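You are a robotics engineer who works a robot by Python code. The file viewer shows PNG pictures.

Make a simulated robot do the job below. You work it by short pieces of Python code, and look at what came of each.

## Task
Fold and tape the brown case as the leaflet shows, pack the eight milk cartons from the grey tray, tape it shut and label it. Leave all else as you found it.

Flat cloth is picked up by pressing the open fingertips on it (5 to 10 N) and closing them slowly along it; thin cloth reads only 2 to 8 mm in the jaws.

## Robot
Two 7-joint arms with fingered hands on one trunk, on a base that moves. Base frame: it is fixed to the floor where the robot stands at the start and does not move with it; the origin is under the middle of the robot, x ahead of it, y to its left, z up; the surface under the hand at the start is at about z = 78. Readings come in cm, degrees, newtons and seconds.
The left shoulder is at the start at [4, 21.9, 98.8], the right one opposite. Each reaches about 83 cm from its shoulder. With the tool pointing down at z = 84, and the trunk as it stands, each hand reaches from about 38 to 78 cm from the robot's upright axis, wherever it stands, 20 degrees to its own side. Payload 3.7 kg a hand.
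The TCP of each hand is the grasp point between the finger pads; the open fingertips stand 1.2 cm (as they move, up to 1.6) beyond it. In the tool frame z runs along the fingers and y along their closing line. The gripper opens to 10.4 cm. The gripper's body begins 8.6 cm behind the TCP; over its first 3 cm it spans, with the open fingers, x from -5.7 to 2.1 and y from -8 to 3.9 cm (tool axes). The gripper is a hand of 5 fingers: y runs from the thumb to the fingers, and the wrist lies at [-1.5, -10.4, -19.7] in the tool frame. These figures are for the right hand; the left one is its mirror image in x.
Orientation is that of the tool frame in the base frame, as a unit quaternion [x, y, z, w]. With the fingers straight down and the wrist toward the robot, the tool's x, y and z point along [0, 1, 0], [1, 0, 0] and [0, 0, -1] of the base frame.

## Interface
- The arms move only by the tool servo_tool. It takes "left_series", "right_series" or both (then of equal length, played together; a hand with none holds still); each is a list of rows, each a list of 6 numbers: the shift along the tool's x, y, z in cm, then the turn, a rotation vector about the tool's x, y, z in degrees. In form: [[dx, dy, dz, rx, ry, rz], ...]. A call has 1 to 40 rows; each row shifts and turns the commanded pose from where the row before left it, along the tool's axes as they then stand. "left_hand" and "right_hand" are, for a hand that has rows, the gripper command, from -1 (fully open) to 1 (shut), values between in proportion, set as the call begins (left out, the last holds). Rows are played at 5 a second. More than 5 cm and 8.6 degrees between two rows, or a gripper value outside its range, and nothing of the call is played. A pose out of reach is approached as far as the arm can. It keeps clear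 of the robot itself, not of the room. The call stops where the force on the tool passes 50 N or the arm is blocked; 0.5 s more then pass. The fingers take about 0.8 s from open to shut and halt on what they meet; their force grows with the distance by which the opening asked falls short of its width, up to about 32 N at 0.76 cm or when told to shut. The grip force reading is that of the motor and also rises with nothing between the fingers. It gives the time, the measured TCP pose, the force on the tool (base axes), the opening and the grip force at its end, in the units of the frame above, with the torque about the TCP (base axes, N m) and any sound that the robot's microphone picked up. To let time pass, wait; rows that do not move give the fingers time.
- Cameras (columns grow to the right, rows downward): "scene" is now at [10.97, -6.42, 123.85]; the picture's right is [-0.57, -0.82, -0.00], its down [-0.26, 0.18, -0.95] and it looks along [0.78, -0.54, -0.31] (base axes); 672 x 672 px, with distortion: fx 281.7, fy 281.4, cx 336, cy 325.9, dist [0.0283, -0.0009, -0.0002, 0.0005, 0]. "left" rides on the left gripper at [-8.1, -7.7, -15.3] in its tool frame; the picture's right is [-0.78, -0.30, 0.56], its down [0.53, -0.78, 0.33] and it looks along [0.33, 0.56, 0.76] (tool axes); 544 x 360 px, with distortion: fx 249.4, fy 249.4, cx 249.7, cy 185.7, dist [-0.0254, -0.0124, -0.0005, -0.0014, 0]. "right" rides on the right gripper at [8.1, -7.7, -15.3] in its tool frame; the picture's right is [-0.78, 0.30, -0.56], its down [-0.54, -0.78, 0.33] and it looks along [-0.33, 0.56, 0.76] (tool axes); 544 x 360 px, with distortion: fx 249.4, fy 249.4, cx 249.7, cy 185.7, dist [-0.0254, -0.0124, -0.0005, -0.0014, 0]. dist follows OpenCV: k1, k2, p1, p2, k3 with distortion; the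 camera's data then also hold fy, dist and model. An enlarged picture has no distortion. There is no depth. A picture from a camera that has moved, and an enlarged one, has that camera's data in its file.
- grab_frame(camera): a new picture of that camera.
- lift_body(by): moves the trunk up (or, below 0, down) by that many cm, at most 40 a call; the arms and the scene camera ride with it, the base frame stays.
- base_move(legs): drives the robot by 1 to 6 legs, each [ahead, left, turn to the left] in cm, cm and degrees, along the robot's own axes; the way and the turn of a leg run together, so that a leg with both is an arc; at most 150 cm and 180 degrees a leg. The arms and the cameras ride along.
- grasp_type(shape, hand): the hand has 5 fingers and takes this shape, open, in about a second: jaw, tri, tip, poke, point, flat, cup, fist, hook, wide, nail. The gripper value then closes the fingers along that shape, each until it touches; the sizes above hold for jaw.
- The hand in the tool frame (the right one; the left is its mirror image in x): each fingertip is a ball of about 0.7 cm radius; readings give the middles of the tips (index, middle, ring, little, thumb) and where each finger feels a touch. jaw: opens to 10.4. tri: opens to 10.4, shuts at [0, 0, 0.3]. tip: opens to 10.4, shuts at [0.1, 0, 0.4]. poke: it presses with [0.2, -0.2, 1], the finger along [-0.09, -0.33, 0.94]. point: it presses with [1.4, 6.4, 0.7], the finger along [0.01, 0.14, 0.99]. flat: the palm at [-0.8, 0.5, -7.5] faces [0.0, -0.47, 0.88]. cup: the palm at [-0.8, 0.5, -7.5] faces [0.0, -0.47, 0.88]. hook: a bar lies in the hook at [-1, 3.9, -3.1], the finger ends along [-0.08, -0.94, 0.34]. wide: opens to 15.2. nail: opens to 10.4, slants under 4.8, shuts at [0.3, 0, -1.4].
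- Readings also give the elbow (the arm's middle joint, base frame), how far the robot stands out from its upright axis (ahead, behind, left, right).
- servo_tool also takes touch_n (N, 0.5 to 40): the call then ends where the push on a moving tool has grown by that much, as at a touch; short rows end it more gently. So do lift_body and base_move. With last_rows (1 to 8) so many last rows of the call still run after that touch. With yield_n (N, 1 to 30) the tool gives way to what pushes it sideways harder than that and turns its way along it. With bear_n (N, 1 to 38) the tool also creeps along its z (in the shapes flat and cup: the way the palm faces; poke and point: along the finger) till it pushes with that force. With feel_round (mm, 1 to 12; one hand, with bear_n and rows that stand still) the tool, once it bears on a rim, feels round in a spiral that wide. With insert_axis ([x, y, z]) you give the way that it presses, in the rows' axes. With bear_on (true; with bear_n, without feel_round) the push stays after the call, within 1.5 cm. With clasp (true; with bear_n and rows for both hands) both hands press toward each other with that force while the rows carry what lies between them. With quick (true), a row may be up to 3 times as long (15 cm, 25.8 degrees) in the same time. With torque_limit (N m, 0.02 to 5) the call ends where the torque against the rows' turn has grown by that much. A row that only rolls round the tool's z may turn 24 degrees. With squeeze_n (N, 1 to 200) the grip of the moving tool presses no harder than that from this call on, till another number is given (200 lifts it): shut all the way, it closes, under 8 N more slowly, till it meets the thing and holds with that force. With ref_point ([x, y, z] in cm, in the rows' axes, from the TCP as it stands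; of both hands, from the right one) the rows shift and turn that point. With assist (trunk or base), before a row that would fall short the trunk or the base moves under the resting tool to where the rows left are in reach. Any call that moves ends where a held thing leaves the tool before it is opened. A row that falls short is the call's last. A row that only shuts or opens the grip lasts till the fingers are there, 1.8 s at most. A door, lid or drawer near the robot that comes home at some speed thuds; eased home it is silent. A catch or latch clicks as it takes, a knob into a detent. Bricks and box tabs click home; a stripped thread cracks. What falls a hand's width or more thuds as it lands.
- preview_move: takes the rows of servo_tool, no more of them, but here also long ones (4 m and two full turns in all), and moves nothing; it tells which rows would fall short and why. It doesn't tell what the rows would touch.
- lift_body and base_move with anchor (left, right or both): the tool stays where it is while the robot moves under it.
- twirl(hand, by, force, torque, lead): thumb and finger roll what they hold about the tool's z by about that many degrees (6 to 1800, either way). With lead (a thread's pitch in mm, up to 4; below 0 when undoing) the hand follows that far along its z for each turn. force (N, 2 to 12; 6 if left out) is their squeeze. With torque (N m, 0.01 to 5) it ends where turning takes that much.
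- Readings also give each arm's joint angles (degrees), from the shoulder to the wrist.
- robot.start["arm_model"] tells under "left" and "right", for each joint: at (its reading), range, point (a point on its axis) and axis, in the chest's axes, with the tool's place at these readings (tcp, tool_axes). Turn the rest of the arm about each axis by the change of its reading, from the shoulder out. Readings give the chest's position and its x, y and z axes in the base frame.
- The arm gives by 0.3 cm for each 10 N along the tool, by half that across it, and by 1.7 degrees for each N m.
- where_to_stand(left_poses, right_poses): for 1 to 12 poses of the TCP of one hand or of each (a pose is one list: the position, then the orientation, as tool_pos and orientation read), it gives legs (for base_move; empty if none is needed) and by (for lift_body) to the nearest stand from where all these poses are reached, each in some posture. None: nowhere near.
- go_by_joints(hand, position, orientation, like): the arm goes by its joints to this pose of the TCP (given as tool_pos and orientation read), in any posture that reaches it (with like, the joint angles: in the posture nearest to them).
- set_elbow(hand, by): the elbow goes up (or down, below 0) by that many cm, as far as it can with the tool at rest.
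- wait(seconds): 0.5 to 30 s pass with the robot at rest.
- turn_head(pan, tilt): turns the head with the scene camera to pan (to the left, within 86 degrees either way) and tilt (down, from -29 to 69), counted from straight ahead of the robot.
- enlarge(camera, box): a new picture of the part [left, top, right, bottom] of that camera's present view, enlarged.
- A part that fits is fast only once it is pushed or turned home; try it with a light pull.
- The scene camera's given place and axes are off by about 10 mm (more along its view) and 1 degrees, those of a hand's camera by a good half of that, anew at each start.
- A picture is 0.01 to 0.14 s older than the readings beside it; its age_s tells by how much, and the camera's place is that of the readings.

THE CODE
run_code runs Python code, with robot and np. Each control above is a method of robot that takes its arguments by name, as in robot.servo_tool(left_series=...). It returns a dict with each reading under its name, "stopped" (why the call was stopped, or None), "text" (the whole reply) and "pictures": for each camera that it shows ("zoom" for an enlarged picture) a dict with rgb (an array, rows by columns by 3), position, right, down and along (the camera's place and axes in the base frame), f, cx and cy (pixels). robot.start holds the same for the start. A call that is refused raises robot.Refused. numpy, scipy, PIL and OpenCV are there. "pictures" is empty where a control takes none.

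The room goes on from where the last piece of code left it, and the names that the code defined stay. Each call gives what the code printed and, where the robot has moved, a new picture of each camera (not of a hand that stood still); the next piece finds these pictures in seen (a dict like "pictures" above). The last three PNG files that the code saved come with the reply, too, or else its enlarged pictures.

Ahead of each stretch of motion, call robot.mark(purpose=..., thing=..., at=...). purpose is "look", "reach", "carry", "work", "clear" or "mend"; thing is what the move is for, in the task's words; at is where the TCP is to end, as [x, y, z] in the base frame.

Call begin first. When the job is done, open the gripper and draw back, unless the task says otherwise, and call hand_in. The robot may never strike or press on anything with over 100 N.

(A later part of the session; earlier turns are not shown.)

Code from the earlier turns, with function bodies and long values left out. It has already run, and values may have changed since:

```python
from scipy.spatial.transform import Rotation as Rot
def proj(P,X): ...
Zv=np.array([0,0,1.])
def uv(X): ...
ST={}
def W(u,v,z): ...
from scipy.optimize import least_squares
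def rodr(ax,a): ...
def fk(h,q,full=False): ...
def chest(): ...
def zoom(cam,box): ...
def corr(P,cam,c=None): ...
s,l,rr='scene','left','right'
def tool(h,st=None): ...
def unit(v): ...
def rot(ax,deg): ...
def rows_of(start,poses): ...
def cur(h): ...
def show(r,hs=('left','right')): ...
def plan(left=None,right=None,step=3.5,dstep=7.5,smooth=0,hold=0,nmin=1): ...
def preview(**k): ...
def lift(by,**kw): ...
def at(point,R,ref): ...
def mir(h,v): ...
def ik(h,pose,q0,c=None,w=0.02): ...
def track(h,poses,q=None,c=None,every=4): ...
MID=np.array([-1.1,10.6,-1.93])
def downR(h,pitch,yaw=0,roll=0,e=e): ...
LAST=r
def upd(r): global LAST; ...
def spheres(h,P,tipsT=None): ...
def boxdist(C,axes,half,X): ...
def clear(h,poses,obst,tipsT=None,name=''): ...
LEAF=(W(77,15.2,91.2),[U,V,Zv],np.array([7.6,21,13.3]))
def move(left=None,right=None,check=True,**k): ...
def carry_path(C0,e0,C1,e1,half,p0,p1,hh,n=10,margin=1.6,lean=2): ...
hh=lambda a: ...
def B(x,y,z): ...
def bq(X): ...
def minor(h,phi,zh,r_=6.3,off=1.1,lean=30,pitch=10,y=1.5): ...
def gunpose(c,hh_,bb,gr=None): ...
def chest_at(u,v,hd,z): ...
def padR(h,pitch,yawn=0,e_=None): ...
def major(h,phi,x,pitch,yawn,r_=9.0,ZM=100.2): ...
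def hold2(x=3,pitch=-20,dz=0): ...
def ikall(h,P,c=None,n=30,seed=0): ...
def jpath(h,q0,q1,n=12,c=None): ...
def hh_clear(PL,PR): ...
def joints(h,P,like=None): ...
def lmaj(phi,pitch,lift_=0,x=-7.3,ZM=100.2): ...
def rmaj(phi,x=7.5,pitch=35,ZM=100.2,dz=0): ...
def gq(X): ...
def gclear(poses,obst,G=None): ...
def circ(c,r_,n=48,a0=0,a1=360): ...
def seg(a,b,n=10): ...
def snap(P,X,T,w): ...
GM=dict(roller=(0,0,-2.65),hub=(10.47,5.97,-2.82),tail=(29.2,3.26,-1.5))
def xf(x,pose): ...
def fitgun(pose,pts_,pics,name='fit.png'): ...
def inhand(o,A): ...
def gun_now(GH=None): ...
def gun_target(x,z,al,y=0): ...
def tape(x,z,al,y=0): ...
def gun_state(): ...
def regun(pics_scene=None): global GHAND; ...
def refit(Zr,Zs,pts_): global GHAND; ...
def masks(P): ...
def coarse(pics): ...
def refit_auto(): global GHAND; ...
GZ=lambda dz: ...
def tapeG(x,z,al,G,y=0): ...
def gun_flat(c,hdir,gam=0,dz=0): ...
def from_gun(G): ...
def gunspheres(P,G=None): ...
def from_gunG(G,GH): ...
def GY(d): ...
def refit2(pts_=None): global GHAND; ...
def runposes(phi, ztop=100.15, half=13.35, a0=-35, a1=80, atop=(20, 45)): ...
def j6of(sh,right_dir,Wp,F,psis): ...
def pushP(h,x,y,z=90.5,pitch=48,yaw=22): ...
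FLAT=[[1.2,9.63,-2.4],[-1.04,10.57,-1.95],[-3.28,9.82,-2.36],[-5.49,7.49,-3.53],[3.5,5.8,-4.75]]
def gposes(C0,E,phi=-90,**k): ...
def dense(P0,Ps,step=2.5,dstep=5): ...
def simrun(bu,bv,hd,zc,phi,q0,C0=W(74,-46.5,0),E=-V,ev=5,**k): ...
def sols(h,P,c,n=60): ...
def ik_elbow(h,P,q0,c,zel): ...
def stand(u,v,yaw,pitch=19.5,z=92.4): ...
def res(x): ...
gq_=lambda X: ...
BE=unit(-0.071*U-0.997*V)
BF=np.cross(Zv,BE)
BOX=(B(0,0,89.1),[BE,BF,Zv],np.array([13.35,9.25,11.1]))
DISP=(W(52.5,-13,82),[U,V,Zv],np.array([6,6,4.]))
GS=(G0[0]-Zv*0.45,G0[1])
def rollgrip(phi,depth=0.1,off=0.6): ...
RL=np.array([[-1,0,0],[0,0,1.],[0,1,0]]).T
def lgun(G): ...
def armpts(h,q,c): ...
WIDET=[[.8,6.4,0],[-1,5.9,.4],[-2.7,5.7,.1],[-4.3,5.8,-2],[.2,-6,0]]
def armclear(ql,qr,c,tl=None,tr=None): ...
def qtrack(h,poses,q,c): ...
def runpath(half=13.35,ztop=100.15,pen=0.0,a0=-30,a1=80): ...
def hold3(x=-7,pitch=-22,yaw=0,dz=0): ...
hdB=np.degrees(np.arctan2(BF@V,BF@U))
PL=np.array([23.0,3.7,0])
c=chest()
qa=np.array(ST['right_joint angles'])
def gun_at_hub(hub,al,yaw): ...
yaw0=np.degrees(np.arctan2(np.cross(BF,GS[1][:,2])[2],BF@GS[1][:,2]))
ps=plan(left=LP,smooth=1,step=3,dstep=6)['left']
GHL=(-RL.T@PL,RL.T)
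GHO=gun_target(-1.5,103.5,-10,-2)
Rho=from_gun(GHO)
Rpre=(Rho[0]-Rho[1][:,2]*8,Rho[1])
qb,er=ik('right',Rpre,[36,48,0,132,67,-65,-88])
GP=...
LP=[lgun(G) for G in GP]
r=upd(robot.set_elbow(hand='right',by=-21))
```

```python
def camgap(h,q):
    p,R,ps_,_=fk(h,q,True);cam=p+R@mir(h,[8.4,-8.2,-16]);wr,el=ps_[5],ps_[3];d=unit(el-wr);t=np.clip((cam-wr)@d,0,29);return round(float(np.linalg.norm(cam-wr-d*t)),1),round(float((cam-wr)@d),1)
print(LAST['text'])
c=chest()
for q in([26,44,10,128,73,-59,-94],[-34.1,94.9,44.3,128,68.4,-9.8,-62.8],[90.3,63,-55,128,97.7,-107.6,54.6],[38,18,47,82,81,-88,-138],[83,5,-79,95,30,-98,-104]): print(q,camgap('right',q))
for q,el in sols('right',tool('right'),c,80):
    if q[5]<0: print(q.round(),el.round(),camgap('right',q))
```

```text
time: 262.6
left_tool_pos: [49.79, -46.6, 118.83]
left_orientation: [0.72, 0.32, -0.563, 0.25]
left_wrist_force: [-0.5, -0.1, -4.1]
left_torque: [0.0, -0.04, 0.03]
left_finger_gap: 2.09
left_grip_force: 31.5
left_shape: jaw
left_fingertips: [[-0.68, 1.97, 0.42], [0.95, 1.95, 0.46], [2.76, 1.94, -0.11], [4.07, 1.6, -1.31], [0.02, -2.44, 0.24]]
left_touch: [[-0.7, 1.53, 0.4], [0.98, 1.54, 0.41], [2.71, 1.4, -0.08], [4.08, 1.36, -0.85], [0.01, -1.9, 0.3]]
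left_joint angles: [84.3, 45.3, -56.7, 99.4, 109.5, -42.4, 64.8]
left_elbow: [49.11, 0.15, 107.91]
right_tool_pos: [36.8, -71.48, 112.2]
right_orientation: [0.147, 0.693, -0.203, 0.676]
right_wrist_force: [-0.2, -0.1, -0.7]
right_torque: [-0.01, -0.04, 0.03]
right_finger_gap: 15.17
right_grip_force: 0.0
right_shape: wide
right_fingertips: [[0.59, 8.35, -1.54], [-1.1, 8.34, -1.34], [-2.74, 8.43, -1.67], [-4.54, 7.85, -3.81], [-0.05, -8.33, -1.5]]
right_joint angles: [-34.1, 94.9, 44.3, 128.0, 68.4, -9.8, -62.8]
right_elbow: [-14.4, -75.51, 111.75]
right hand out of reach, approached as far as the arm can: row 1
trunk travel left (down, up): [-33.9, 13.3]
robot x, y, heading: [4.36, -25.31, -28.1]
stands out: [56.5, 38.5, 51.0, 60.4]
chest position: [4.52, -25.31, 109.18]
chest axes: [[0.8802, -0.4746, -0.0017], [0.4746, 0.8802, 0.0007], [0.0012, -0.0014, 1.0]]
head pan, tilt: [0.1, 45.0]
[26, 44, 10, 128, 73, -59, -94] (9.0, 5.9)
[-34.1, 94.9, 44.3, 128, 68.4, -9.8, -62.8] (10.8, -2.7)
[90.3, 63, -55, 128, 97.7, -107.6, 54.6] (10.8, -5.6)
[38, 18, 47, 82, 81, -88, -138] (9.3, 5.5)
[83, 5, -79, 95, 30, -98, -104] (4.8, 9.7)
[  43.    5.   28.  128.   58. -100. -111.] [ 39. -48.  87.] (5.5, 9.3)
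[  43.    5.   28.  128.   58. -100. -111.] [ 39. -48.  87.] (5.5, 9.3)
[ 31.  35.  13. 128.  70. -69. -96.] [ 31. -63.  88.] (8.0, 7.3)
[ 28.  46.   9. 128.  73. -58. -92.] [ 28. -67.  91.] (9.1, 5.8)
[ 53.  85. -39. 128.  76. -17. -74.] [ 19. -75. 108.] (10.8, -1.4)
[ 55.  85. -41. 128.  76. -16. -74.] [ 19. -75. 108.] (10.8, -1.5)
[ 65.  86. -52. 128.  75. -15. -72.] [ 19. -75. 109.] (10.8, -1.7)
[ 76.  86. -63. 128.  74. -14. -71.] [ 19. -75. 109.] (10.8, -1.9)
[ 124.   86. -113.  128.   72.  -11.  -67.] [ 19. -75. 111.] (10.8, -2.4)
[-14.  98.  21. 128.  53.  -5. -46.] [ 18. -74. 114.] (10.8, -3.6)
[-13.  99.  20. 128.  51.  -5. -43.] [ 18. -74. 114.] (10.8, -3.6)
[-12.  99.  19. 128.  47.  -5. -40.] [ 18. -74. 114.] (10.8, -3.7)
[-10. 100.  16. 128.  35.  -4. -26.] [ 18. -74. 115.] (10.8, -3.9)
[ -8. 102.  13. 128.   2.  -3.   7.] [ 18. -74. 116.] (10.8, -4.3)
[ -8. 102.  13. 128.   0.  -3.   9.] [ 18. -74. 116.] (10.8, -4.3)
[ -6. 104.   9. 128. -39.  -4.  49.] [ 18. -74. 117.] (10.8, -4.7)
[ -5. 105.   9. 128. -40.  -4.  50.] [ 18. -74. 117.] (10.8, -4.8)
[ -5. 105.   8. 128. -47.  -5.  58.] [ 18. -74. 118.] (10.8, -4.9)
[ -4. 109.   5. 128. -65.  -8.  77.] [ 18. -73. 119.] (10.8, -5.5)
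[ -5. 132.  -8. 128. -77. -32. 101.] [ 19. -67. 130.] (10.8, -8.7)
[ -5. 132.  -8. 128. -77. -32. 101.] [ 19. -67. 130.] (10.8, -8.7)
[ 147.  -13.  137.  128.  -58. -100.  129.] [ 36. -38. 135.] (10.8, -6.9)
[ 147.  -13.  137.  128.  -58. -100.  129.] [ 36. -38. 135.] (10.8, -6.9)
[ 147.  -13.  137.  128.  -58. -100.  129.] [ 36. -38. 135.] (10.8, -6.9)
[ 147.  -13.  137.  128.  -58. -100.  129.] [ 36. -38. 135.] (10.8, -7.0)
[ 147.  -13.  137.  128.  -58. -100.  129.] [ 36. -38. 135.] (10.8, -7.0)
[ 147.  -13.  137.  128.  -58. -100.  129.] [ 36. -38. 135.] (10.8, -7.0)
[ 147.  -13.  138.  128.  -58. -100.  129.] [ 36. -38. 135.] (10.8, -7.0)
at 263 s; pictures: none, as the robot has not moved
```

```python
for phi in(-105,-90):
    GHAND=rollgrip(phi)
    pr=preview(right=[tape(17,104,-20,-2)]+[tape(*s_) for s_ in runpath()[:2]]+[tape(x,z+0,al) for x,z,al in runpath()[2:6]],step=4)
c=chest()
def scan(phi,bx,by,zc,hd=0,zes=(90,100,110),a0=-30,a1=80):
    global GHAND
    GHAND=rollgrip(phi);bp=uv(B(bx,by,0));c=chest_at(bp[0],bp[1],hdB+hd,zc)
    RP=[tape(*s_) for s_ in runpath(a0=a0,a1=a1)];DP=dense(RP[0],RP[1:],3.5,8)
    S=[x for x in sols('right',RP[0],c,24) if x[0][5]<0 and x[1][2]<zc+8 and (W(*x[1])-c[0])@c[1][:,1]<-20]
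    for ze in zes:
        if not S: print('none');return
        q,el=min(S,key=lambda x:abs(x[1][2]-ze));T=qtrack('right',DP,q,c)
        print(phi,bx,by,zc,'el',el[2].round(),q.round(),'->',T[-1][0].round(),'j6',round(min(abs(q[5]) for q,_ in T)),round(max(abs(q[5]) for q,_ in T)),'cam',min(camgap('right',q)[0] for q,_ in T),'err',round(max(e for _,e in T),1))
for phi in(75,95):
    for bx,by in((-18.5,-60),(-8,-60),(-2,-56)): scan(phi,bx,by,109)
```

```text
18 rows; every row is in reach
right fingertips at the last pose, as now bent (base frame): [[46.1, -72.3, 107.4], [46.8, -71.4, 108.7], [47.0, -70.2, 109.9], [45.4, -68.6, 111.7], [40.1, -83.2, 118.3]]
17 rows; every row is in reach
right fingertips at the last pose, as now bent (base frame): [[46.7, -71.1, 109.0], [47.3, -70.5, 110.5], [47.3, -69.6, 112.0], [45.5, -68.5, 113.9], [39.6, -84.1, 116.3]]
75 -18.5 -60 109 el 89.0 [ 27.  43. -14. 109. -14. -72. 157.] -> [ 59.   8. -83.  85. -70. -76.  96.] j6 74 83 cam 10.8 err 0.0
75 -18.5 -60 109 el 109.0 [  89.   68. -102.  109.    2.  -77. -158.] -> [ 130.  -23. -147.  116.   35. -113. -172.] j6 77 113 cam 10.6 err 18.8
75 -18.5 -60 109 el 110.0 [  98.   67. -112.  109.    3.  -77. -154.] -> [ 130.  -23. -147.  116.   35. -113. -172.] j6 76 113 cam 10.6 err 18.8
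75 -8 -60 109 el 87.0 [ 33.  32. -26. 113. -26. -85. 157.] -> [ 66. -12. -93.  63. -61. -82. 101.] j6 81 92 cam 10.8 err 0.0
75 -8 -60 109 el 108.0 [  86.   54.  -99.  113.    3.  -95. -157.] -> [ 130.  -23. -147.  108.   25. -102. -172.] j6 95 109 cam 10.3 err 22.2
75 -8 -60 109 el 108.0 [  87.   54.  -99.  113.    4.  -94. -157.] -> [ 130.  -23. -147.  108.   25. -102. -172.] j6 95 109 cam 10.3 err 22.2
75 -2 -56 109 el 86.0 [ 34.  28. -35. 121. -32. -97. 157.] -> [ 64. -22. -94.  56. -61. -85.  99.] j6 85 101 cam 10.8 err 0.0
75 -2 -56 109 el 86.0 [ 34.  28. -35. 121. -32. -97. 157.] -> [ 64. -22. -94.  56. -61. -85.  99.] j6 85 101 cam 10.8 err 0.0
75 -2 -56 109 el 86.0 [ 34.  28. -35. 121. -32. -97. 157.] -> [ 64. -22. -94.  56. -61. -85.  99.] j6 85 101 cam 10.8 err 0.0
95 -18.5 -60 109 el 88.0 [ 29.  37.  -5. 110.  -1. -78. 157.] -> [ 60.   1. -85.  78. -65. -89. 112.] j6 82 96 cam 10.8 err 0.0
95 -18.5 -60 109 el 106.0 [  74.   70.  -77.  110.   16.  -72. -158.] -> [ 119.  -23. -147.  100.   34. -115. -172.] j6 73 115 cam 10.3 err 11.4
95 -18.5 -60 109 el 111.0 [ 100.   69. -108.  110.   18.  -69. -148.] -> [ 119.  -23. -147.  100.   34. -115. -172.] j6 70 115 cam 10.3 err 11.4
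95 -8 -60 109 el 86.0 [ 33.  23. -14. 114. -17. -88. 157.] -> [ 67. -20. -94.  52. -56. -92. 120.] j6 92 100 cam 10.8 err 0.0
95 -8 -60 109 el 103.0 [  69.   55.  -71.  114.   11.  -91. -157.] -> [ 116.  -23. -147.   92.   23. -107. -172.] j6 92 108 cam 10.0 err 15.8
95 -8 -60 109 el 108.0 [  88.   57.  -94.  114.   17.  -88. -147.] -> [ 116.  -23. -147.   92.   23. -107. -172.] j6 89 108 cam 10.0 err 15.8
95 -2 -56 109 el 84.0 [ 31.  17. -21. 123. -26. -97. 157.] -> [ 62. -23. -90.  56. -63. -91. 113.] j6 91 109 cam 10.8 err 2.6
95 -2 -56 109 el 110.0 [  92.   50.  -99.  123.   19. -101. -139.] -> [ 116.  -23. -147.   93.   17. -106. -172.] j6 101 114 cam 8.7 err 19.1
95 -2 -56 109 el 110.0 [  92.   50.  -99.  123.   19. -101. -139.] -> [ 116.  -23. -147.   93.   17. -106. -172.] j6 101 114 cam 8.7 err 19.1
at 263 s; pictures: scene
```

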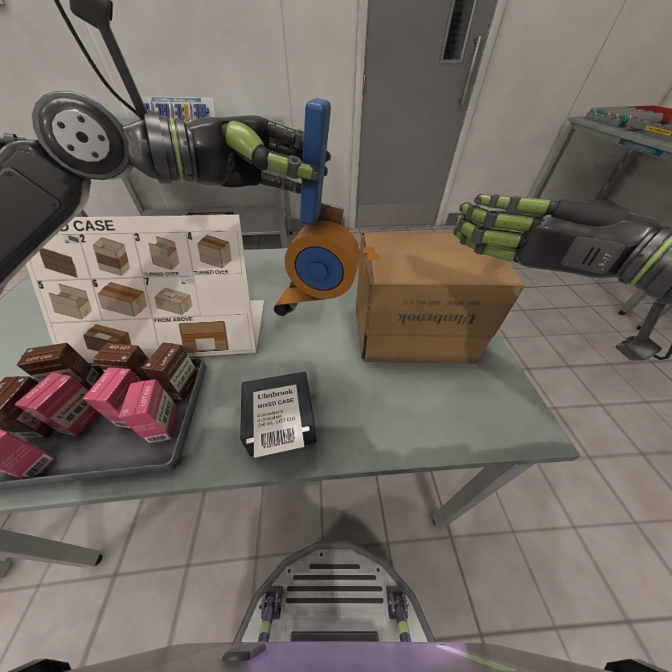

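```python
def scan2(phi,bx,by,zc,hd=0,zes=(88,98,108),a0=-28,a1=80):
    global GHAND
    GHAND=rollgrip(phi);bp=uv(B(bx,by,0));c=chest_at(bp[0],bp[1],hdB+hd,zc)
    RP=[tape(*s_) for s_ in runpath(a0=a0,a1=a1)];DP=dense(RP[0],RP[1:],4,10)
    S=[x for x in sols('right',RP[0],c,24) if x[1][2]<zc+8 and (W(*x[1])-c[0])@c[1][:,1]<-20]
    for br in(-1,1):
      done=[]
      for ze in zes:
        S2=[x for x in S if x[0][5]*br>0]
        if not S2: continue
        q,el=min(S2,key=lambda x:abs(x[1][2]-ze))
        if round(el[2]/3) in done: continue
        done.append(round(el[2]/3));T=qtrack('right',DP,q,c)
        print(phi,bx,by,'el',el[2].round(),q.round(),'->',T[-1][0].round(),'j6',round(min(abs(q[5]) for q,_ in T)),round(max(abs(q[5]) for q,_ in T)),'cam',min(camgap('right',q)[0] for q,_ in T),'err',round(max(e for _,e in T),1))
for phi in(45,60):
    for bx,by in((-18.5,-60),(-8,-60),(0,-58)): scan2(phi,bx,by,109)
```

```text
45 -18.5 -60 el 86.0 [ 20.  39. -12. 106. -41. -55. 144.] -> [ 53.  15. -72.  94. -68. -49.  65.] j6 49 59 cam 10.8 err 0.0
45 -18.5 -60 el 91.0 [ 26.  51. -27. 106. -38. -64. 157.] -> [ 59.  17. -80.  94. -64. -56.  68.] j6 55 66 cam 10.8 err 0.0
45 -18.5 -60 el 112.0 [ 105.   60. -134.  106.  -16.  -86. -161.] -> [ 158.  -23. -147.  136.   26.  -91. -172.] j6 79 115 cam 10.6 err 29.7
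45 -18.5 -60 el 94.0 [ 31.  56. -36. 106. 144.  68. -18.] -> [  62.   17.  -84.   94.  118.   58. -110.] j6 57 69 cam 10.8 err 0.0
45 -18.5 -60 el 99.0 [ 48.  64. -60. 106. 149.  75.  -7.] -> [  69.   17.  -93.   94.  122.   65. -106.] j6 63 74 cam 10.8 err 0.0
45 -8 -60 el 85.0 [ 26.  31. -27. 110. -48. -70. 142.] -> [ 60.  -2. -80.  78. -66. -57.  67.] j6 55 73 cam 10.8 err 0.0
45 -8 -60 el 93.0 [ 42.  46. -51. 110. -39. -84. 157.] -> [ 72.  -1. -96.  78. -54. -67.  74.] j6 66 85 cam 10.8 err 0.0
45 -8 -60 el 114.0 [ 104.   44. -134.  110.   -5. -102. -160.] -> [ 170.  -23. -147.  122.    4.  -57. -172.] j6 57 115 cam 10.3 err 31.0
45 -8 -60 el 87.0 [ 29.  35. -31. 110. 133.  73. -35.] -> [  62.   -1.  -83.   77.  116.   59. -112.] j6 57 75 cam 10.8 err 0.0
45 -8 -60 el 99.0 [ 58.  52. -73. 110. 149.  92. -12.] -> [  79.   -3. -105.   77.  133.   73. -101.] j6 72 91 cam 10.8 err 0.0
45 0 -58 el 85.0 [ 30.  25. -38. 113. -55. -81. 140.] -> [ 68. -16. -93.  63. -57. -66.  72.] j6 65 83 cam 10.8 err 0.0
45 0 -58 el 94.0 [  52.   39.  -68.  113.  -39. -100.  157.] -> [ 71. -16. -97.  63. -53. -68.  74.] j6 68 101 cam 10.8 err 0.0
45 0 -58 el 115.0 [ 104.   31. -133.  113.    4. -115. -157.] -> [  75.   -1.  -66.   74. -164.   26. -172.] j6 26 115 cam 9.9 err 25.9
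45 0 -58 el 87.0 [ 35.  30. -45. 113. 129.  87. -36.] -> [  69.  -16.  -94.   63.  124.   66. -107.] j6 66 89 cam 10.8 err 0.0
45 0 -58 el 94.0 [ 53.  39. -68. 113. 141. 100. -23.] -> [  71.  -16.  -97.   63.  127.   68. -106.] j6 68 101 cam 10.8 err 0.0
60 -18.5 -60 el 90.0 [ 26.  48. -22. 108. -26. -68. 157.] -> [ 58.  13. -81.  90. -69. -65.  83.] j6 64 74 cam 10.8 err 0.0
60 -18.5 -60 el 111.0 [ 102.   63. -125.  108.   -7.  -82. -157.] -> [ 140.  -23. -147.  126.   34. -108. -172.] j6 81 115 cam 10.6 err 24.4
60 -18.5 -60 el 86.0 [ 22.  35.  -8. 108. 150.  61. -37.] -> [  48.   10.  -68.   90.  103.   54. -101.] j6 53 64 cam 10.8 err 0.0
60 -8 -60 el 90.0 [ 37.  40. -39. 112. -33. -84. 157.] -> [ 67.  -6. -93.  71. -61. -74.  87.] j6 72 88 cam 10.8 err 0.0
60 -8 -60 el 112.0 [  99.   49. -121.  112.   -0.  -99. -157.] -> [ 144.  -23. -147.  118.   22.  -92. -172.] j6 86 113 cam 10.2 err 27.1
60 -8 -60 el 87.0 [ 31.  32. -29. 112. 143.  79. -31.] -> [ 62.  -6. -86.  71. 113.  69. -96.] j6 67 83 cam 10.8 err 0.0
60 -8 -60 el 92.0 [ 40.  43. -44. 112. 149.  86. -19.] -> [ 66.  -6. -92.  71. 118.  73. -93.] j6 72 87 cam 10.8 err 0.0
60 0 -58 el 90.0 [ 44.  33. -52. 114. -37. -98. 157.] -> [ 67. -22. -95.  54. -59. -74.  89.] j6 74 101 cam 10.8 err 0.0
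60 0 -58 el 87.0 [ 37.  27. -42. 114. 137.  92. -30.] -> [ 67. -22. -94.  54. 120.  74. -91.] j6 74 96 cam 10.8 err 0.0
60 0 -58 el 92.0 [ 47.  35. -56. 114. 146. 100. -20.] -> [ 67. -22. -95.  54. 121.  74. -91.] j6 74 101 cam 10.8 err 0.0
at 263 s; pictures: none, as the robot has not moved
```

```python
GHAND=rollgrip(45)
def ltop(x,y,pitch,yaw,dz=0,roll=0): return at(B(x,y,100.85+dz),downR('left',pitch,yaw=-yaw,roll=roll,e=BE),mir('left',MID))
def gunhand(Pl,Pr,tl=None):
    a,ra=spheres('left',Pl,tl);b,rb=gunspheres(Pr);return round(float((np.linalg.norm(a[:,None]-b[None],axis=2)-ra[:,None]-rb[None]).min()),1)
RPs=runpath(a0=-28);RP=[tape(*s_) for s_ in RPs]
for bx,by in((-18.5,-60),(-8,-58)):
    bp=uv(B(bx,by,0));c=chest_at(bp[0],bp[1],hdB,109.2)
    q,er=ik('right',RP[0],[35,45,-40,108,142,76,-22],c);T=qtrack('right',RP,q,c)
    print(bx,[ (round(s_[0]),s_[2]) for s_ in RPs])
    for nm,P in (('A',ltop(-7,-5.5,35,30)),('A2',ltop(-7,-5.5,20,45)),('B',ltop(4,-4,50,15)),('B2',ltop(6,-3,60,10)),('B3',ltop(0,-3,55,20)),('B4',ltop(6,-4,45,0))):
        ql,er=ik('left',P,[95,25,-70,90,80,-90,40],c)
        print(nm,ql.round(),round(er,1),[min(armclear(ql,q,c,FLAT,WIDET),gunhand(P,Pr,FLAT)) for (q,_),Pr in zip(T,RP)])
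clear('right',RP,[BOX,DISP],WIDET);gclear(RP,[LEAF,DISP])
```

```text
-18.5 [(15, -28), (15, -28), (14, -16), (14, -4), (13, 8), (7, 24), (0, 32), (-7, 40), (-13, 50), (-14, 60), (-14, 70), (-15, 80), (-15, 80)]
A [ 95.  11. -74.  97.  72. -89.  54.] 0.0 [16.8, 15.6, 15.0, 13.5, 10.6, 1.9, -1.3, -4.3, -2.6, -0.8, 0.8, 2.1, 5.3]
A2 [ 85.  24. -72. 109.  62. -71.  40.] 0.0 [18.2, 17.4, 16.7, 15.8, 12.8, 4.9, -1.0, -2.6, -5.9, -5.0, -3.4, -1.8, 2.6]
B [111. -23. -88.  43.  96. -90.  51.] 0.5 [6.7, 5.3, 4.2, 1.5, -0.4, -2.6, -4.5, 2.9, 8.6, 9.4, 10.7, 10.9, 14.3]
B2 [112. -23. -90.  38. 105. -91.  53.] 5.4 [7.8, 5.0, 4.7, 2.7, 1.1, -1.6, -4.9, 1.7, 8.4, 9.4, 10.6, 11.1, 13.7]
B3 [106. -20. -77.  40.  87. -99.  40.] 0.0 [10.8, 8.2, 6.3, 5.5, 4.1, 0.9, -2.6, -1.4, 5.7, 7.4, 8.2, 8.5, 11.6]
B4 [111. -23. -90.  51.  91. -86.  75.] 3.5 [5.0, 3.9, 2.3, -0.6, -2.7, -4.3, -3.7, 2.8, 8.8, 8.9, 9.0, 8.9, 12.3]
-8 [(15, -28), (15, -28), (14, -16), (14, -4), (13, 8), (7, 24), (0, 32), (-7, 40), (-13, 50), (-14, 60), (-14, 70), (-15, 80), (-15, 80)]
A [ 93.  30. -70. 113.  77. -90.  51.] 0.0 [16.8, 15.6, 15.0, 13.5, 10.6, 1.9, -1.3, -4.3, -2.6, -0.8, 0.8, 2.1, 5.3]
A2 [ 82.  44. -67. 121.  70. -69.  33.] 0.0 [18.2, 17.4, 16.7, 15.8, 12.8, 4.9, -1.0, -2.6, -5.9, -5.0, -3.4, -1.8, 2.6]
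B [ 102.   -2.  -75.   75.   84. -100.   62.] 0.0 [6.4, 5.0, 3.8, 1.1, -0.6, -2.8, -4.4, 3.2, 4.7, 5.1, 6.0, 7.1, 11.2]
B2 [ 108.  -14.  -80.   48.   95. -103.   53.] 0.0 [6.3, 5.0, 2.9, 1.8, 2.4, -2.2, -3.3, 4.7, 6.6, 7.2, 7.9, 9.0, 13.7]
B3 [ 103.    4.  -76.   73.   91. -101.   51.] 0.0 [10.8, 8.2, 6.3, 5.5, 4.1, 0.9, -2.6, -1.4, 4.7, 5.1, 6.3, 7.6, 11.6]
B4 [ 104.  -10.  -78.   71.   80. -100.   80.] 0.0 [3.1, 1.8, -0.9, -3.2, -1.6, -3.2, -1.5, 5.5, 5.3, 5.6, 6.1, 7.0, 11.1]
 right [[ 3.4  4.1  4.2  4.2  4.2  4.2  4.1  4.   4.1  4.2  4.3  4.2  3.9]
 [34.6 36.5 36.2 35.4 34.5 28.2 22.1 16.7 12.7 11.9 10.3  7.6  1.9]]
gun [[51.2 51.2 51.1 50.7 50.1 41.4 32.1 23.3 15.1 10.7  6.1  1.5 -3.9]
 [40.8 42.3 42.4 42.2 41.7 36.3 30.9 26.1 22.7 22.4 21.9 21.5 18.2]]
at 263 s; pictures: none, as the robot has not moved
```

```python
Pl=tool('left');Gh=(Pl[0]+Pl[1]@GHL[0],Pl[1]@GHL[1])
ZgS=corr(zoom('scene',[200,90,440,330]),s);ZgR=corr(zoom('right',[220,0,420,133]),rr)
pp=[(ZgS,k,*proj(ZgS,Gh[0]+Gh[1]@np.array(GM[k]))[0]) for k in('hub','tail','roller')]
print(pp[0][1:],pp[1][1:],pp[2][1:])
Gf=fitgun(Gh,pp,[ZgS,ZgR]);print('shift',uv(Gf[0]+Gf[1]@[10.47,5.97,0]-Gh[0]-Gh[1]@[10.47,5.97,0]),np.degrees(Rot.from_matrix(Gh[1].T@Gf[1]).as_rotvec()))
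Rho=from_gun(Gf);Rpre=(Rho[0]-Rho[1][:,2]*6.5,Rho[1]);c=chest()
for q,el in sols('right',Rpre,c,40): print(q.round(),el.round())
```

```text
('hub', np.float64(304.5737327752227), np.float64(492.7061632427542)) ('tail', np.float64(332.5192164237881), np.float64(42.50113261725471)) ('roller', np.float64(186.65009863006975), np.float64(590.7621519893188))
Traceback (most recent call last):
  File "code143", line 5, in <module>
    Gf=fitgun(Gh,pp,[ZgS,ZgR]);print('shift',uv(Gf[0]+Gf[1]@[10.47,5.97,0]-Gh[0]-Gh[1]@[10.47,5.97,0]),np.degrees(Rot.from_matrix(Gh[1].T@Gf[1]).as_rotvec()))
  File "code71", line 27, in fitgun
    x=least_squares(res,x,args=(ed,.7),loss='cauchy',f_scale=.7).x
      ~~~~~~~~~~~~~^^^^^^^^^^^^^^^^^^^^^^^^^^^^^^^^^^^^^^^^^^^^^
  File "code71", line 19, in res
    for P,X,tg,n in ed: out+=list(((proj(P,o+X@A.T)-tg)*n).sum(1)*.5)
                                    ~~~~^^^^^^^^^^^
  File "code4", line 23, in proj
    return cv2.projectPoints(c,np.zeros(3),np.zeros(3),K,d)[0][:,0]
           ~~~~~~~~~~~~~~~~~~~~~~~~~~~~~~~~~~~~~~~~~~~~~~~~~~~^^^^^
TypeError: 'NoneType' object is not subscriptable
at 263 s; pictures: 407_zoom.png, 408_zoom.png
```

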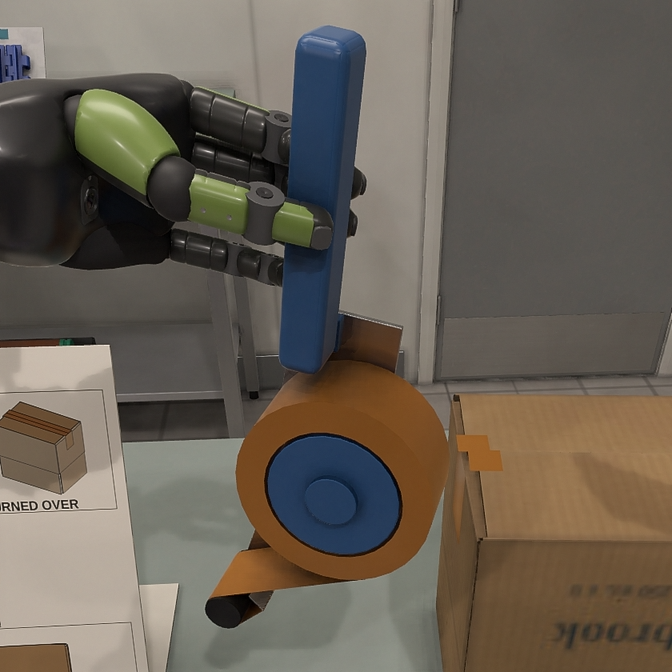

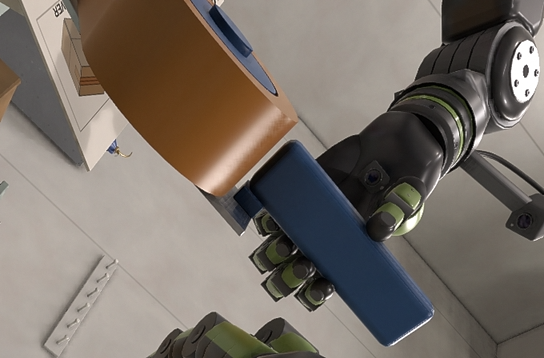

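```python
pp=[(ZgS,'hub',330,502),(ZgS,'roller',223,612),(ZgS,'tail',321,43),(ZgR,'hub',236,26),(ZgR,'tail',431,310)]
def resg(x,pose,pp):
    o,A=xf(x,pose);return np.concatenate([proj(P,o+A@np.array(GM[k]))[0]-[u,v] for P,k,u,v in pp])
so=least_squares(resg,np.zeros(6),args=(Gh,pp));print(so.fun.round(1));G1_=xf(so.x,Gh)
Gf=fitgun(G1_,pp,[ZgS])
for G in(G1_,Gf): print('shift',uv(G[0]+G[1]@[10.47,5.97,0]-Gh[0]-Gh[1]@[10.47,5.97,0]),np.degrees(Rot.from_matrix(Gh[1].T@G[1]).as_rotvec()),'hub',uv(G[0]+G[1]@[10.47,5.97,0]),'k',uv(G[1][:,2]))
Rho=from_gun(Gf);Rpre=(Rho[0]-Rho[1][:,2]*6.5,Rho[1]);c=chest()
for q,el in sols('right',Rpre,c,40): print(q.round(),el.round())
```

```text
[-1.1  1.4  0.4  0.3 -0.1  1.5  1.7  2.8  0.3  0.7]
shift [-0.89 -1.38 -0.22] [-2.91 -1.03 -6.06] hub [ 64.03 -22.24 105.9 ] k [ 0.94 -0.34 -0.03]
shift [-0.69 -1.34 -0.16] [-0.17 -1.17 -5.95] hub [ 64.22 -22.2  105.96] k [ 0.95 -0.3  -0.02]
[  33.  -20.  -65.   93. -101. -105.  105.] [ 34. -31.  85.]
[  33.  -20.  -65.   93. -101. -105.  105.] [ 34. -31.  85.]
[ 33. -20. -65.  93.  79. 105. -75.] [ 34. -31.  85.]
[ 33. -20. -65.  93.  79. 105. -75.] [ 34. -31.  85.]
[  33.  -20.  -65.   93. -101. -105.  105.] [ 34. -31.  85.]
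[ 33. -20. -65.  93.  79. 105. -75.] [ 34. -31.  85.]
[  33.  -20.  -65.   93. -101. -105.  105.] [ 34. -31.  85.]
[  33.  -20.  -65.   93. -100. -105.  105.] [ 34. -31.  85.]
[ 33. -20. -65.  93.  80. 105. -75.] [ 34. -31.  85.]
[ 33. -20. -65.  93.  80. 105. -75.] [ 34. -31.  85.]
[  33.  -20.  -65.   93. -100. -105.  105.] [ 34. -31.  85.]
[  33.  -20.  -65.   93. -100. -105.  105.] [ 34. -31.  85.]
[  33.  -20.  -65.   93. -100. -105.  105.] [ 34. -31.  85.]
[ 33. -20. -65.  93.  80. 105. -75.] [ 34. -31.  85.]
[ 33. -20. -65.  93.  80. 105. -75.] [ 34. -31.  85.]
[  33.  -20.  -65.   93. -100. -105.  105.] [ 34. -31.  85.]
[  33.  -20.  -65.   93. -100. -105.  105.] [ 34. -31.  85.]
at 263 s; pictures: fit.png
```

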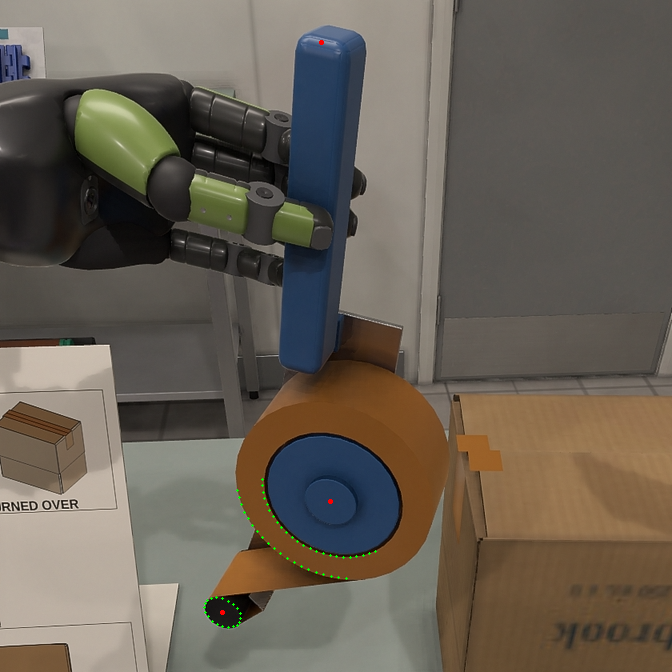

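```python
Pl=tool('left');GHL=(Pl[1].T@(Gf[0]-Pl[0]),Pl[1].T@Gf[1])
def lfrom(G): R=G[1]@GHL[1].T;return (G[0]-R@GHL[0],R)
GHO=gun_at_hub(B(4,-1,113.5),-10,0);Rho=from_gun(GHO);Rpre=(Rho[0]-Rho[1][:,2]*7.5,Rho[1])
S=sols('right',Rpre,c,40);last=None
for q,el in S:
    if last is None or np.abs(q-last).max()>4: print(q.round(),el.round())
    last=q
qb,er=ik('right',Rpre,[25,30,-25,125,130,80,-45]);print(qb.round(),er)
JP=jpath('right',ST['right_joint angles'],qb,12);clear('right',JP,[BOX],[[.6,8.4,-1.5],[-1.1,8.4,-1.3],[-2.7,8.4,-1.7],[-4.5,7.9,-3.8],[0,-8.3,-1.5]]);print(np.array([uv(P[0]) for P in JP]).round().T)
LP=[lfrom(gun_at_hub(W(68.5,-24,112.5),-9,-6)),lfrom(gun_at_hub(B(-8,-1,113.6),-10,0)),lfrom(GHO)]
ps=plan(left=LP,smooth=1)['left'];gclear(ps,[BOX],GHL);track('left',ps,every=3);print([hh_clear(P,Rpre) for P in ps],[round(float((np.linalg.norm(spheres('right',Rpre)[0][:,None]-gunspheres(P,GHL)[0][None],axis=2)-spheres('right',Rpre)[1][:,None]-gunspheres(P,GHL)[1][None]).min()),1) for P in ps])
print(hh_clear(lfrom(GHO),Rho))
```

```text
[ 23.  -8. -12. 130. -57. -52.  82.] [ 31. -39.  81.]
[ 32.  17. -28. 130. -55. -76. 100.] [ 34. -53.  84.]
[ 33.  19. -30. 130. 126.  78. -79.] [ 34. -54.  85.]
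[ 33.  20. -30. 130. -54. -78. 102.] [ 34. -54.  85.]
[ 37.  25. -35. 130. -52. -84. 106.] [ 35. -57.  87.]
[ 42.  30. -41. 130. 131.  89. -70.] [ 36. -59.  89.]
[ 51.  38. -52. 130. 135.  98. -61.] [ 37. -63.  94.]
[  54.   40.  -56.  130.  -43. -100.  121.] [ 37. -63.  95.]
[ 54.  40. -56. 130. 137. 100. -59.] [ 37. -63.  95.]
[  55.   40.  -56.  130.  -43. -100.  121.] [ 37. -63.  95.]
[ 55.  40. -56. 130. 137. 100. -59.] [ 37. -63.  95.]
[  55.   40.  -56.  130.  -43. -100.  121.] [ 37. -63.  95.]
[ 55.  40. -57. 130. 137. 100. -59.] [ 37. -63.  96.]
[ 38.  26. -36. 130. 129.  85. -73.] 0.005295776424274631
 right [[10.5 12.5 12.7 12.8 12.7 12.2 11.3 10.1  9.1  8.4  8.1  8.2]]
[[ 63.  62.  61.  60.  59.  59.  59.  59.  60.  62.  64.  65.]
 [-50. -51. -52. -54. -55. -57. -58. -59. -58. -56. -52. -47.]
 [113. 114. 116. 118. 119. 120. 120. 119. 118. 116. 115. 114.]]
gun [[5.4 6.1 6.6 6.2 3.9 2.7 2.8 2.8 2.8]]
left 0 [ 89.  42. -59.  95. 106. -43.  69.] 0.0 elbow [ 46.  19. 110.]
left 3 [100.  27. -66.  83.  91. -41.  84.] 0.0 elbow [ 49.  12. 115.]
left 6 [104.  10. -71.  68.  81. -38.  92.] 0.0 elbow [ 51.   2. 118.]
left 8 [106.  -1. -72.  56.  79. -36.  93.] 0.0 elbow [ 50.  -4. 119.]
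[16.4, 17.0, 17.4, 17.7, 16.8, 16.2, 14.5, 12.0, 9.8] [10.7, 9.0, 6.9, 5.4, 4.7, 4.6, 5.3, 5.7, 6.3]
7.6
at 263 s; pictures: none, as the robot has not moved
```

```python
robot.mark(purpose='mend',thing='tape gun: hand it over to the right hand',at=[float(x) for x in Rho[0]])
joints('right',Rpre,like=qb);print(uv(ST['right_elbow']))
r=move(left=LP,smooth=1,step=3)
Pl=tool('left');Gh=(Pl[0]+Pl[1]@GHL[0],Pl[1]@GHL[1])
Rn=corr(robot.grab_frame(camera='right')['pictures']['right'],rr)
```

```text
Traceback (most recent call last):
  File "code146", line 2, in <module>
    joints('right',Rpre,like=qb);print(uv(ST['right_elbow']))
    ~~~~~~^^^^^^^^^^^^^^^^^^^^^^
  File "code57", line 4, in joints
    r=upd(robot.go_by_joints(hand=h,position=[float(x) for x in P[0]],orientation=[float(x) for x in Rot.from_matrix(P[1]).as_quat()],**kw));CMD.pop(h,None);show(r,[h]);print('off',uv(tool(h)[0]-P[0]),ang(tool(h)[1],P[1]));return r
          ~~~~~~~~~~~~~~~~~~^^^^^^^^^^^^^^^^^^^^^^^^^^^^^^^^^^^^^^^^^^^^^^^^^^^^^^^^^^^^^^^^^^^^^^^^^^^^^^^^^^^^^^^^^^^^^^^^^^^^^^^^^^^^^^^
Refused: it found no way there; nothing moved
at 263 s; pictures: scene
```

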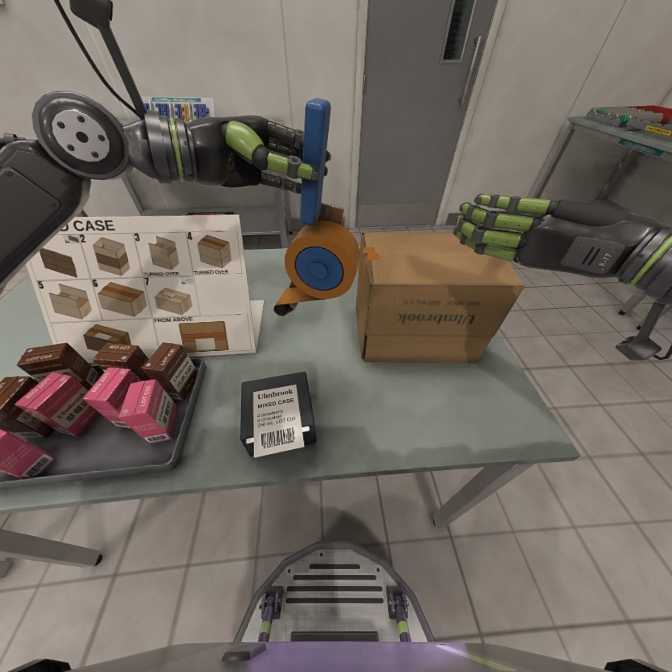

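```python
def pv(h,poses,**k):
    ps=plan(**{h:poses},**k)[h];n=len(ps);idx=np.unique(np.round(np.linspace(0,n-1,min(n,40))).astype(int))
    t=robot.preview_move(**{h+'_series':rows_of(cur(h),[ps[i] for i in idx])})['text'].split('\n')[0];print(n,t);return t
P0=tool('right')
rv=np.degrees(Rot.from_matrix(Rpre[1]@P0[1].T).as_rotvec());print(rv@BF,np.linalg.norm(rv))
def turnpath(P0,P1,sg):
    rv=Rot.from_matrix(P1[1]@P0[1].T).as_rotvec();a=np.linalg.norm(rv);ax=rv/a
    if sg<0: a=a-2*np.pi
    return [(P0[0]+(P1[0]-P0[0])*t,rodr(ax,a*t)@P0[1]) for t in np.linspace(0,1,9)[1:]]
for sg in(1,-1):
    for dx in(0,10):
        pv('right',turnpath(P0,(Rpre[0]+BE*dx,Rpre[1]),sg))
print(robot.where_to_stand(right_poses=[list(map(float,np.r_[P[0],Rot.from_matrix(P[1]).as_quat()])) for P in [Rpre,Rho]+RP[::2]])['text'])
```

```text
149.73840979683007 149.73868263832026
20 right hand would fall short: row 19, 20 (row 19: joint 1, 6 at its end (1 is at the shoulder); short by 0.2 cm and 6.0 degrees; another posture of the arm reaches the last pose; with assist the robot looks for a place from which the rows are in reach)
20 every row is in reach
29 right hand would fall short: row 25, 26, 27, 28 (row 25: joint 2, 6 at its end (1 is at the shoulder); short by 0.2 cm and 4.0 degrees; another posture of the arm reaches the last pose; with assist the robot looks for a place from which the rows are in reach)
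29 every row is in reach
legs: []
by: 10.0
at 263 s; pictures: scene
```

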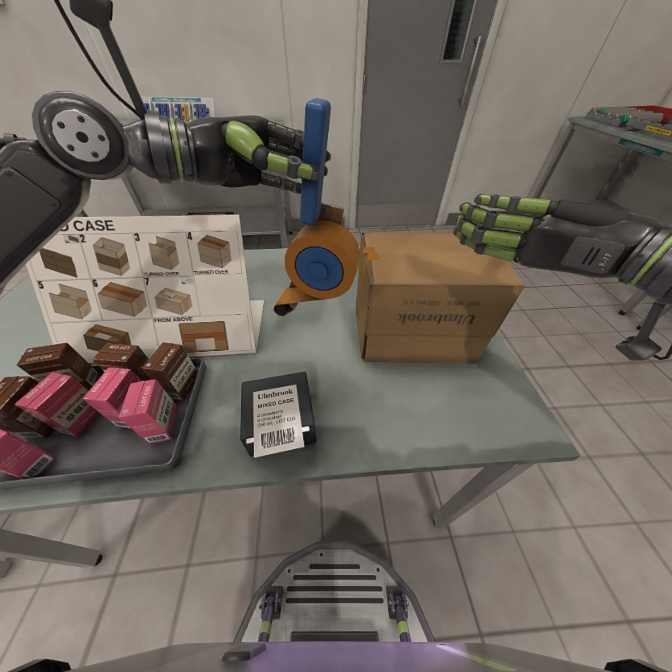

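```python
for bx,by in((-18.5,-60),(-12,-60)): scan2(45,bx,by,119,zes=(96,104,112),a1=72)
GHAND=rollgrip(45)
RPs=runpath(a0=-28,a1=72);RP=[tape(*s_) for s_ in RPs]
for bx,by in((-18.5,-60),(-13,-60)):
    bp=uv(B(bx,by,0));c=chest_at(bp[0],bp[1],hdB,119.2)
    q,er=ik_elbow('right',RP[0],[45,45,-60,108,145,76,-15],c,102);T=qtrack('right',RP,q,c);print(q.round())
    for nm,P in (('A',ltop(-7,-5.5,35,30)),('B',ltop(4,-4,50,15)),('B3',ltop(1,-3,52,20))):
        ql,er=ik('left',P,[95,25,-70,90,80,-90,40],c)
        print(nm,ql.round(),round(er,1),[min(armclear(ql,q,c,FLAT,WIDET),gunhand(P,Pr,FLAT)) for (q,_),Pr in zip(T,RP)])
    last=None
    for q,el in sols('right',Rpre,c,30):
        if q[5]>0 and (last is None or np.abs(q-last).max()>4): print(q.round(),el.round());last=q
```

```text
45 -18.5 -60 el 92.0 [ 11.  27.  -5.  95. -62. -42. 157.] -> [  34.    8.  -59.   82. -101.  -44.   89.] j6 38 47 cam 10.8 err 0.0
45 -18.5 -60 el 114.0 [  76.   58. -114.   95.  -28.  -87. -157.] -> [  62.   -9. -147.    2.  -67.  -71. -172.] j6 69 108 cam 10.5 err 20.7
45 -18.5 -60 el 94.0 [ 13.  34. -13.  95. 121.  49. -17.] -> [ 38.  10. -64.  82.  84.  48. -92.] j6 44 53 cam 10.8 err 0.0
45 -18.5 -60 el 101.0 [ 25.  52. -42.  95. 131.  67.  -3.] -> [ 49.  14. -81.  82.  98.  61. -91.] j6 59 68 cam 10.8 err 0.0
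45 -18.5 -60 el 112.0 [  68.   59. -104.   95.  149.   84.   19.] -> [  77.    8. -122.   82.  128.   89.  -79.] j6 83 96 cam 10.7 err 0.0
45 -12 -60 el 92.0 [ 14.  27. -17.  98. -63. -55. 157.] -> [ 40.  -0. -67.  72. -97. -51.  87.] j6 47 57 cam 10.8 err 0.0
45 -12 -60 el 115.0 [  81.   49. -122.   98.  -21.  -97. -157.] -> [ 132.  -23. -147.  123.   30. -107. -172.] j6 97 115 cam 10.2 err 30.6
45 -12 -60 el 98.0 [ 26.  43. -42.  98. 128.  72. -10.] -> [ 51.   3. -84.  72.  99.  63. -92.] j6 61 74 cam 10.8 err 0.0
45 -12 -60 el 108.0 [ 56.  53. -87.  98. 144.  89.   7.] -> [  71.   -0. -114.   72.  126.   83.  -83.] j6 83 94 cam 10.8 err 0.0
45 -12 -60 el 110.0 [  66.   53. -100.   98.  149.   92.   12.] -> [  76.   -3. -121.   72.  133.   88.  -80.] j6 87 99 cam 10.8 err 0.0
[ 27.  53. -46.  95. 132.  68.  -1.]
A [ 84.  13. -80. 101.  61. -83.  57.] 0.0 [16.8, 15.7, 15.0, 13.5, 10.6, 1.9, -1.3, -4.3, -2.6, -0.8, 0.8, 1.3, 3.6]
B [ 94. -22. -83.  50.  77. -88.  56.] 0.0 [6.4, 5.0, 3.9, 1.1, -0.6, -2.8, -4.4, 3.2, 8.8, 9.7, 10.6, 11.0, 13.7]
B3 [ 94. -15. -81.  55.  78. -90.  49.] 0.0 [10.0, 7.4, 5.6, 4.8, 3.0, 0.2, -3.5, -0.4, 6.5, 8.1, 9.1, 9.4, 12.2]
[ 14.  15. -27. 126. 109.  64. -63.] [ 26. -51.  90.]
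[ 22.  27. -39. 126. 114.  79. -57.] [ 29. -58.  93.]
[ 39.  39. -59. 126. 122.  96. -48.] [ 33. -63. 100.]
[ 44.  41. -65. 126. 125. 100. -45.] [ 34. -64. 102.]
[ 34.  50. -57.  98. 134.  78.  -3.]
A [ 83.  23. -79. 108.  62. -83.  54.] 0.0 [16.8, 15.7, 15.0, 13.5, 10.6, 1.9, -1.3, -4.3, -2.6, -0.8, 0.8, 1.3, 3.6]
B [ 92. -10. -81.  66.  75. -92.  60.] 0.0 [6.4, 5.0, 3.8, 1.1, -0.6, -2.8, -4.4, 3.2, 7.5, 8.4, 8.5, 8.7, 11.6]
B3 [ 91.  -4. -79.  69.  77. -93.  52.] 0.0 [10.0, 7.4, 5.6, 4.8, 3.0, 0.2, -3.5, -0.4, 6.3, 7.2, 8.4, 9.1, 12.2]
[ 11.  -1. -28. 122.  98.  57. -67.] [ 25. -48.  89.]
[ 23.  16. -42. 122. 107.  78. -62.] [ 30. -57.  91.]
[ 41.  29. -63. 122. 117.  99. -53.] [ 36. -64.  98.]
at 263 s; pictures: none, as the robot has not moved
```

```python
GHO=gun_at_hub(B(8,-1,114),-10,0);Rho=from_gun(GHO);Rpre=(Rho[0]-Rho[1][:,2]*7.5,Rho[1])
robot.mark(purpose='mend',thing='tape gun: hand it over to the right hand',at=[float(x) for x in Rho[0]])
lift(10)
c=chest();qb,er=ik('right',Rpre,[35,42,-52,126,122,86,-48]);print(qb.round(),er)
JP=jpath('right',ST['right_joint angles'],qb,12);clear('right',JP,[BOX],[[.6,8.4,-1.5],[-1.1,8.4,-1.3],[-2.7,8.4,-1.7],[-4.5,7.9,-3.8],[0,-8.3,-1.5]]);print(np.array([uv(P[0]) for P in JP]).round().T)
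joints('right',Rpre,like=qb);print(uv(ST['right_elbow']))
```

```text
lift None [4.6, -25.21, 119.1]
[ 32.  45. -49. 127. 125.  89. -46.] 0.0007376671109992508
 right [[20.2 19.6 19.4 18.7 17.8 16.8 15.7 14.5 13.1 11.6 10.1  8.7]]
[[ 63.  62.  62.  61.  61.  61.  61.  61.  62.  63.  64.  65.]
 [-49. -50. -51. -52. -53. -54. -56. -56. -56. -55. -54. -51.]
 [123. 123. 124. 125. 125. 125. 125. 124. 122. 119. 117. 114.]]
Traceback (most recent call last):
  File "code149", line 6, in <module>
    joints('right',Rpre,like=qb);print(uv(ST['right_elbow']))
    ~~~~~~^^^^^^^^^^^^^^^^^^^^^^
  File "code57", line 4, in joints
    r=upd(robot.go_by_joints(hand=h,position=[float(x) for x in P[0]],orientation=[float(x) for x in Rot.from_matrix(P[1]).as_quat()],**kw));CMD.pop(h,None);show(r,[h]);print('off',uv(tool(h)[0]-P[0]),ang(tool(h)[1],P[1]));return r
          ~~~~~~~~~~~~~~~~~~^^^^^^^^^^^^^^^^^^^^^^^^^^^^^^^^^^^^^^^^^^^^^^^^^^^^^^^^^^^^^^^^^^^^^^^^^^^^^^^^^^^^^^^^^^^^^^^^^^^^^^^^^^^^^^^
Refused: it found no way there; nothing moved
at 264 s; pictures: scene, right, left
```

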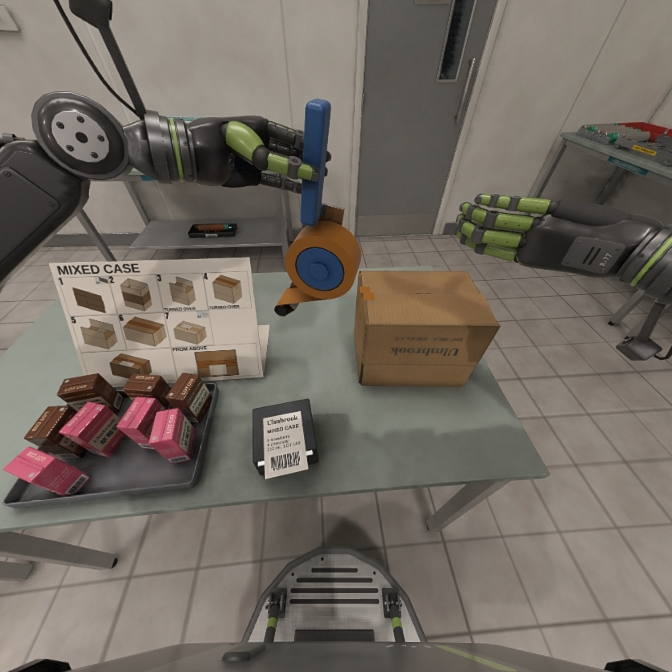

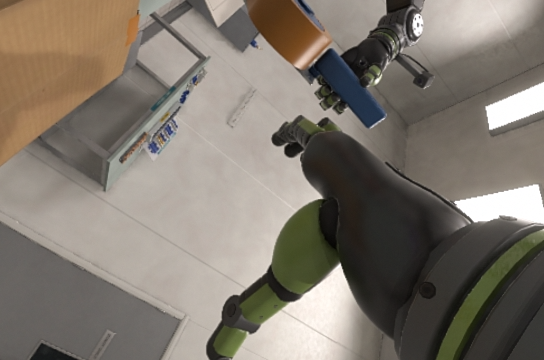

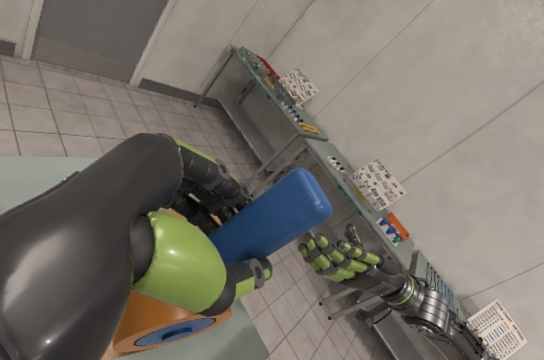

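```python
P0=tool('right');print(ST['right_joint angles'])
def pvl(h,poses):
    t=robot.preview_move(**{h+'_series':rows_of(cur(h),poses)})['text'].split('\n')[0];print(len(poses),t);return t
for sg in(1,-1):
    TP=turnpath(P0,Rpre,sg)
    pvl('right',TP+[Rho,tape(17,104,-20)]+RP)
    T=qtrack('right',dense(P0,TP),ST['right_joint angles'],chest())
    for i in range(0,len(T),5): print('  ',T[i][0].round(),round(T[i][1],1))
    print('  ',T[-1][0].round())
```

```text
[-32.5, 94.8, 43.0, 128.1, 69.4, -9.9, -63.6]
23 right hand would fall short: row 7, 8, 9, 10, 11, 12, 13, 14, 15, 16, 17, 18, 19, 20, 21, 22, 23 (row 7: joint 1, 6 at its end (1 is at the shoulder); short by 0.9 cm and 14.0 degrees; another posture of the arm reaches the last pose; with assist the robot looks for a place from which the rows are in reach)
   [-40.  93.  48. 128.  57.  -6. -50.] 0.0
   [-51.  94.  47. 128. -72. -21.  91.] 0.0
   [-52. 103.  32. 128. -71. -53. 107.] 0.0
   [-54. 123.  19. 128. -59. -91. 126.] 0.0
   [ -63.  132.   26.  127.  -45. -110.  145.] 0.0
   [ -66.  134.   32.  128.  -28. -115.  165.] 1.7
   [ -66.  131.   43.  133.  -14. -115.  172.]
23 right hand would fall short: row 7, 8, 9, 11, 12, 16, 17, 18, 19, 20, 21, 22, 23 (row 7: joint 2, 6 at its end (1 is at the shoulder); short by 0.3 cm and 6.0 degrees; another posture of the arm reaches the last pose; with assist the robot looks for a place from which the rows are in reach)
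   [-31.  96.  42. 128.  76. -12. -73.] 0.0
   [-27. 102.  41. 128.  79. -27. -88.] 0.0
   [-25. 111.  40. 128.  74. -40. -94.] 0.0
   [-25. 122.  38. 130.  67. -51. -98.] 0.0
   [ -29.  133.   38.  131.   59.  -64. -101.] 0.0
   [ -46.  134.   51.  132.   48.  -88. -115.] 0.0
   [ -54.  140.   50.  132.   36. -104. -126.] 0.0
   [ -57.  147.   40.  131.   25. -114. -136.] 0.0
   [ -57.  147.   29.  129.    8. -115. -154.] 2.3
   [ -58.  147.   25.  127.    0. -115. -161.]
at 264 s; pictures: scene
```

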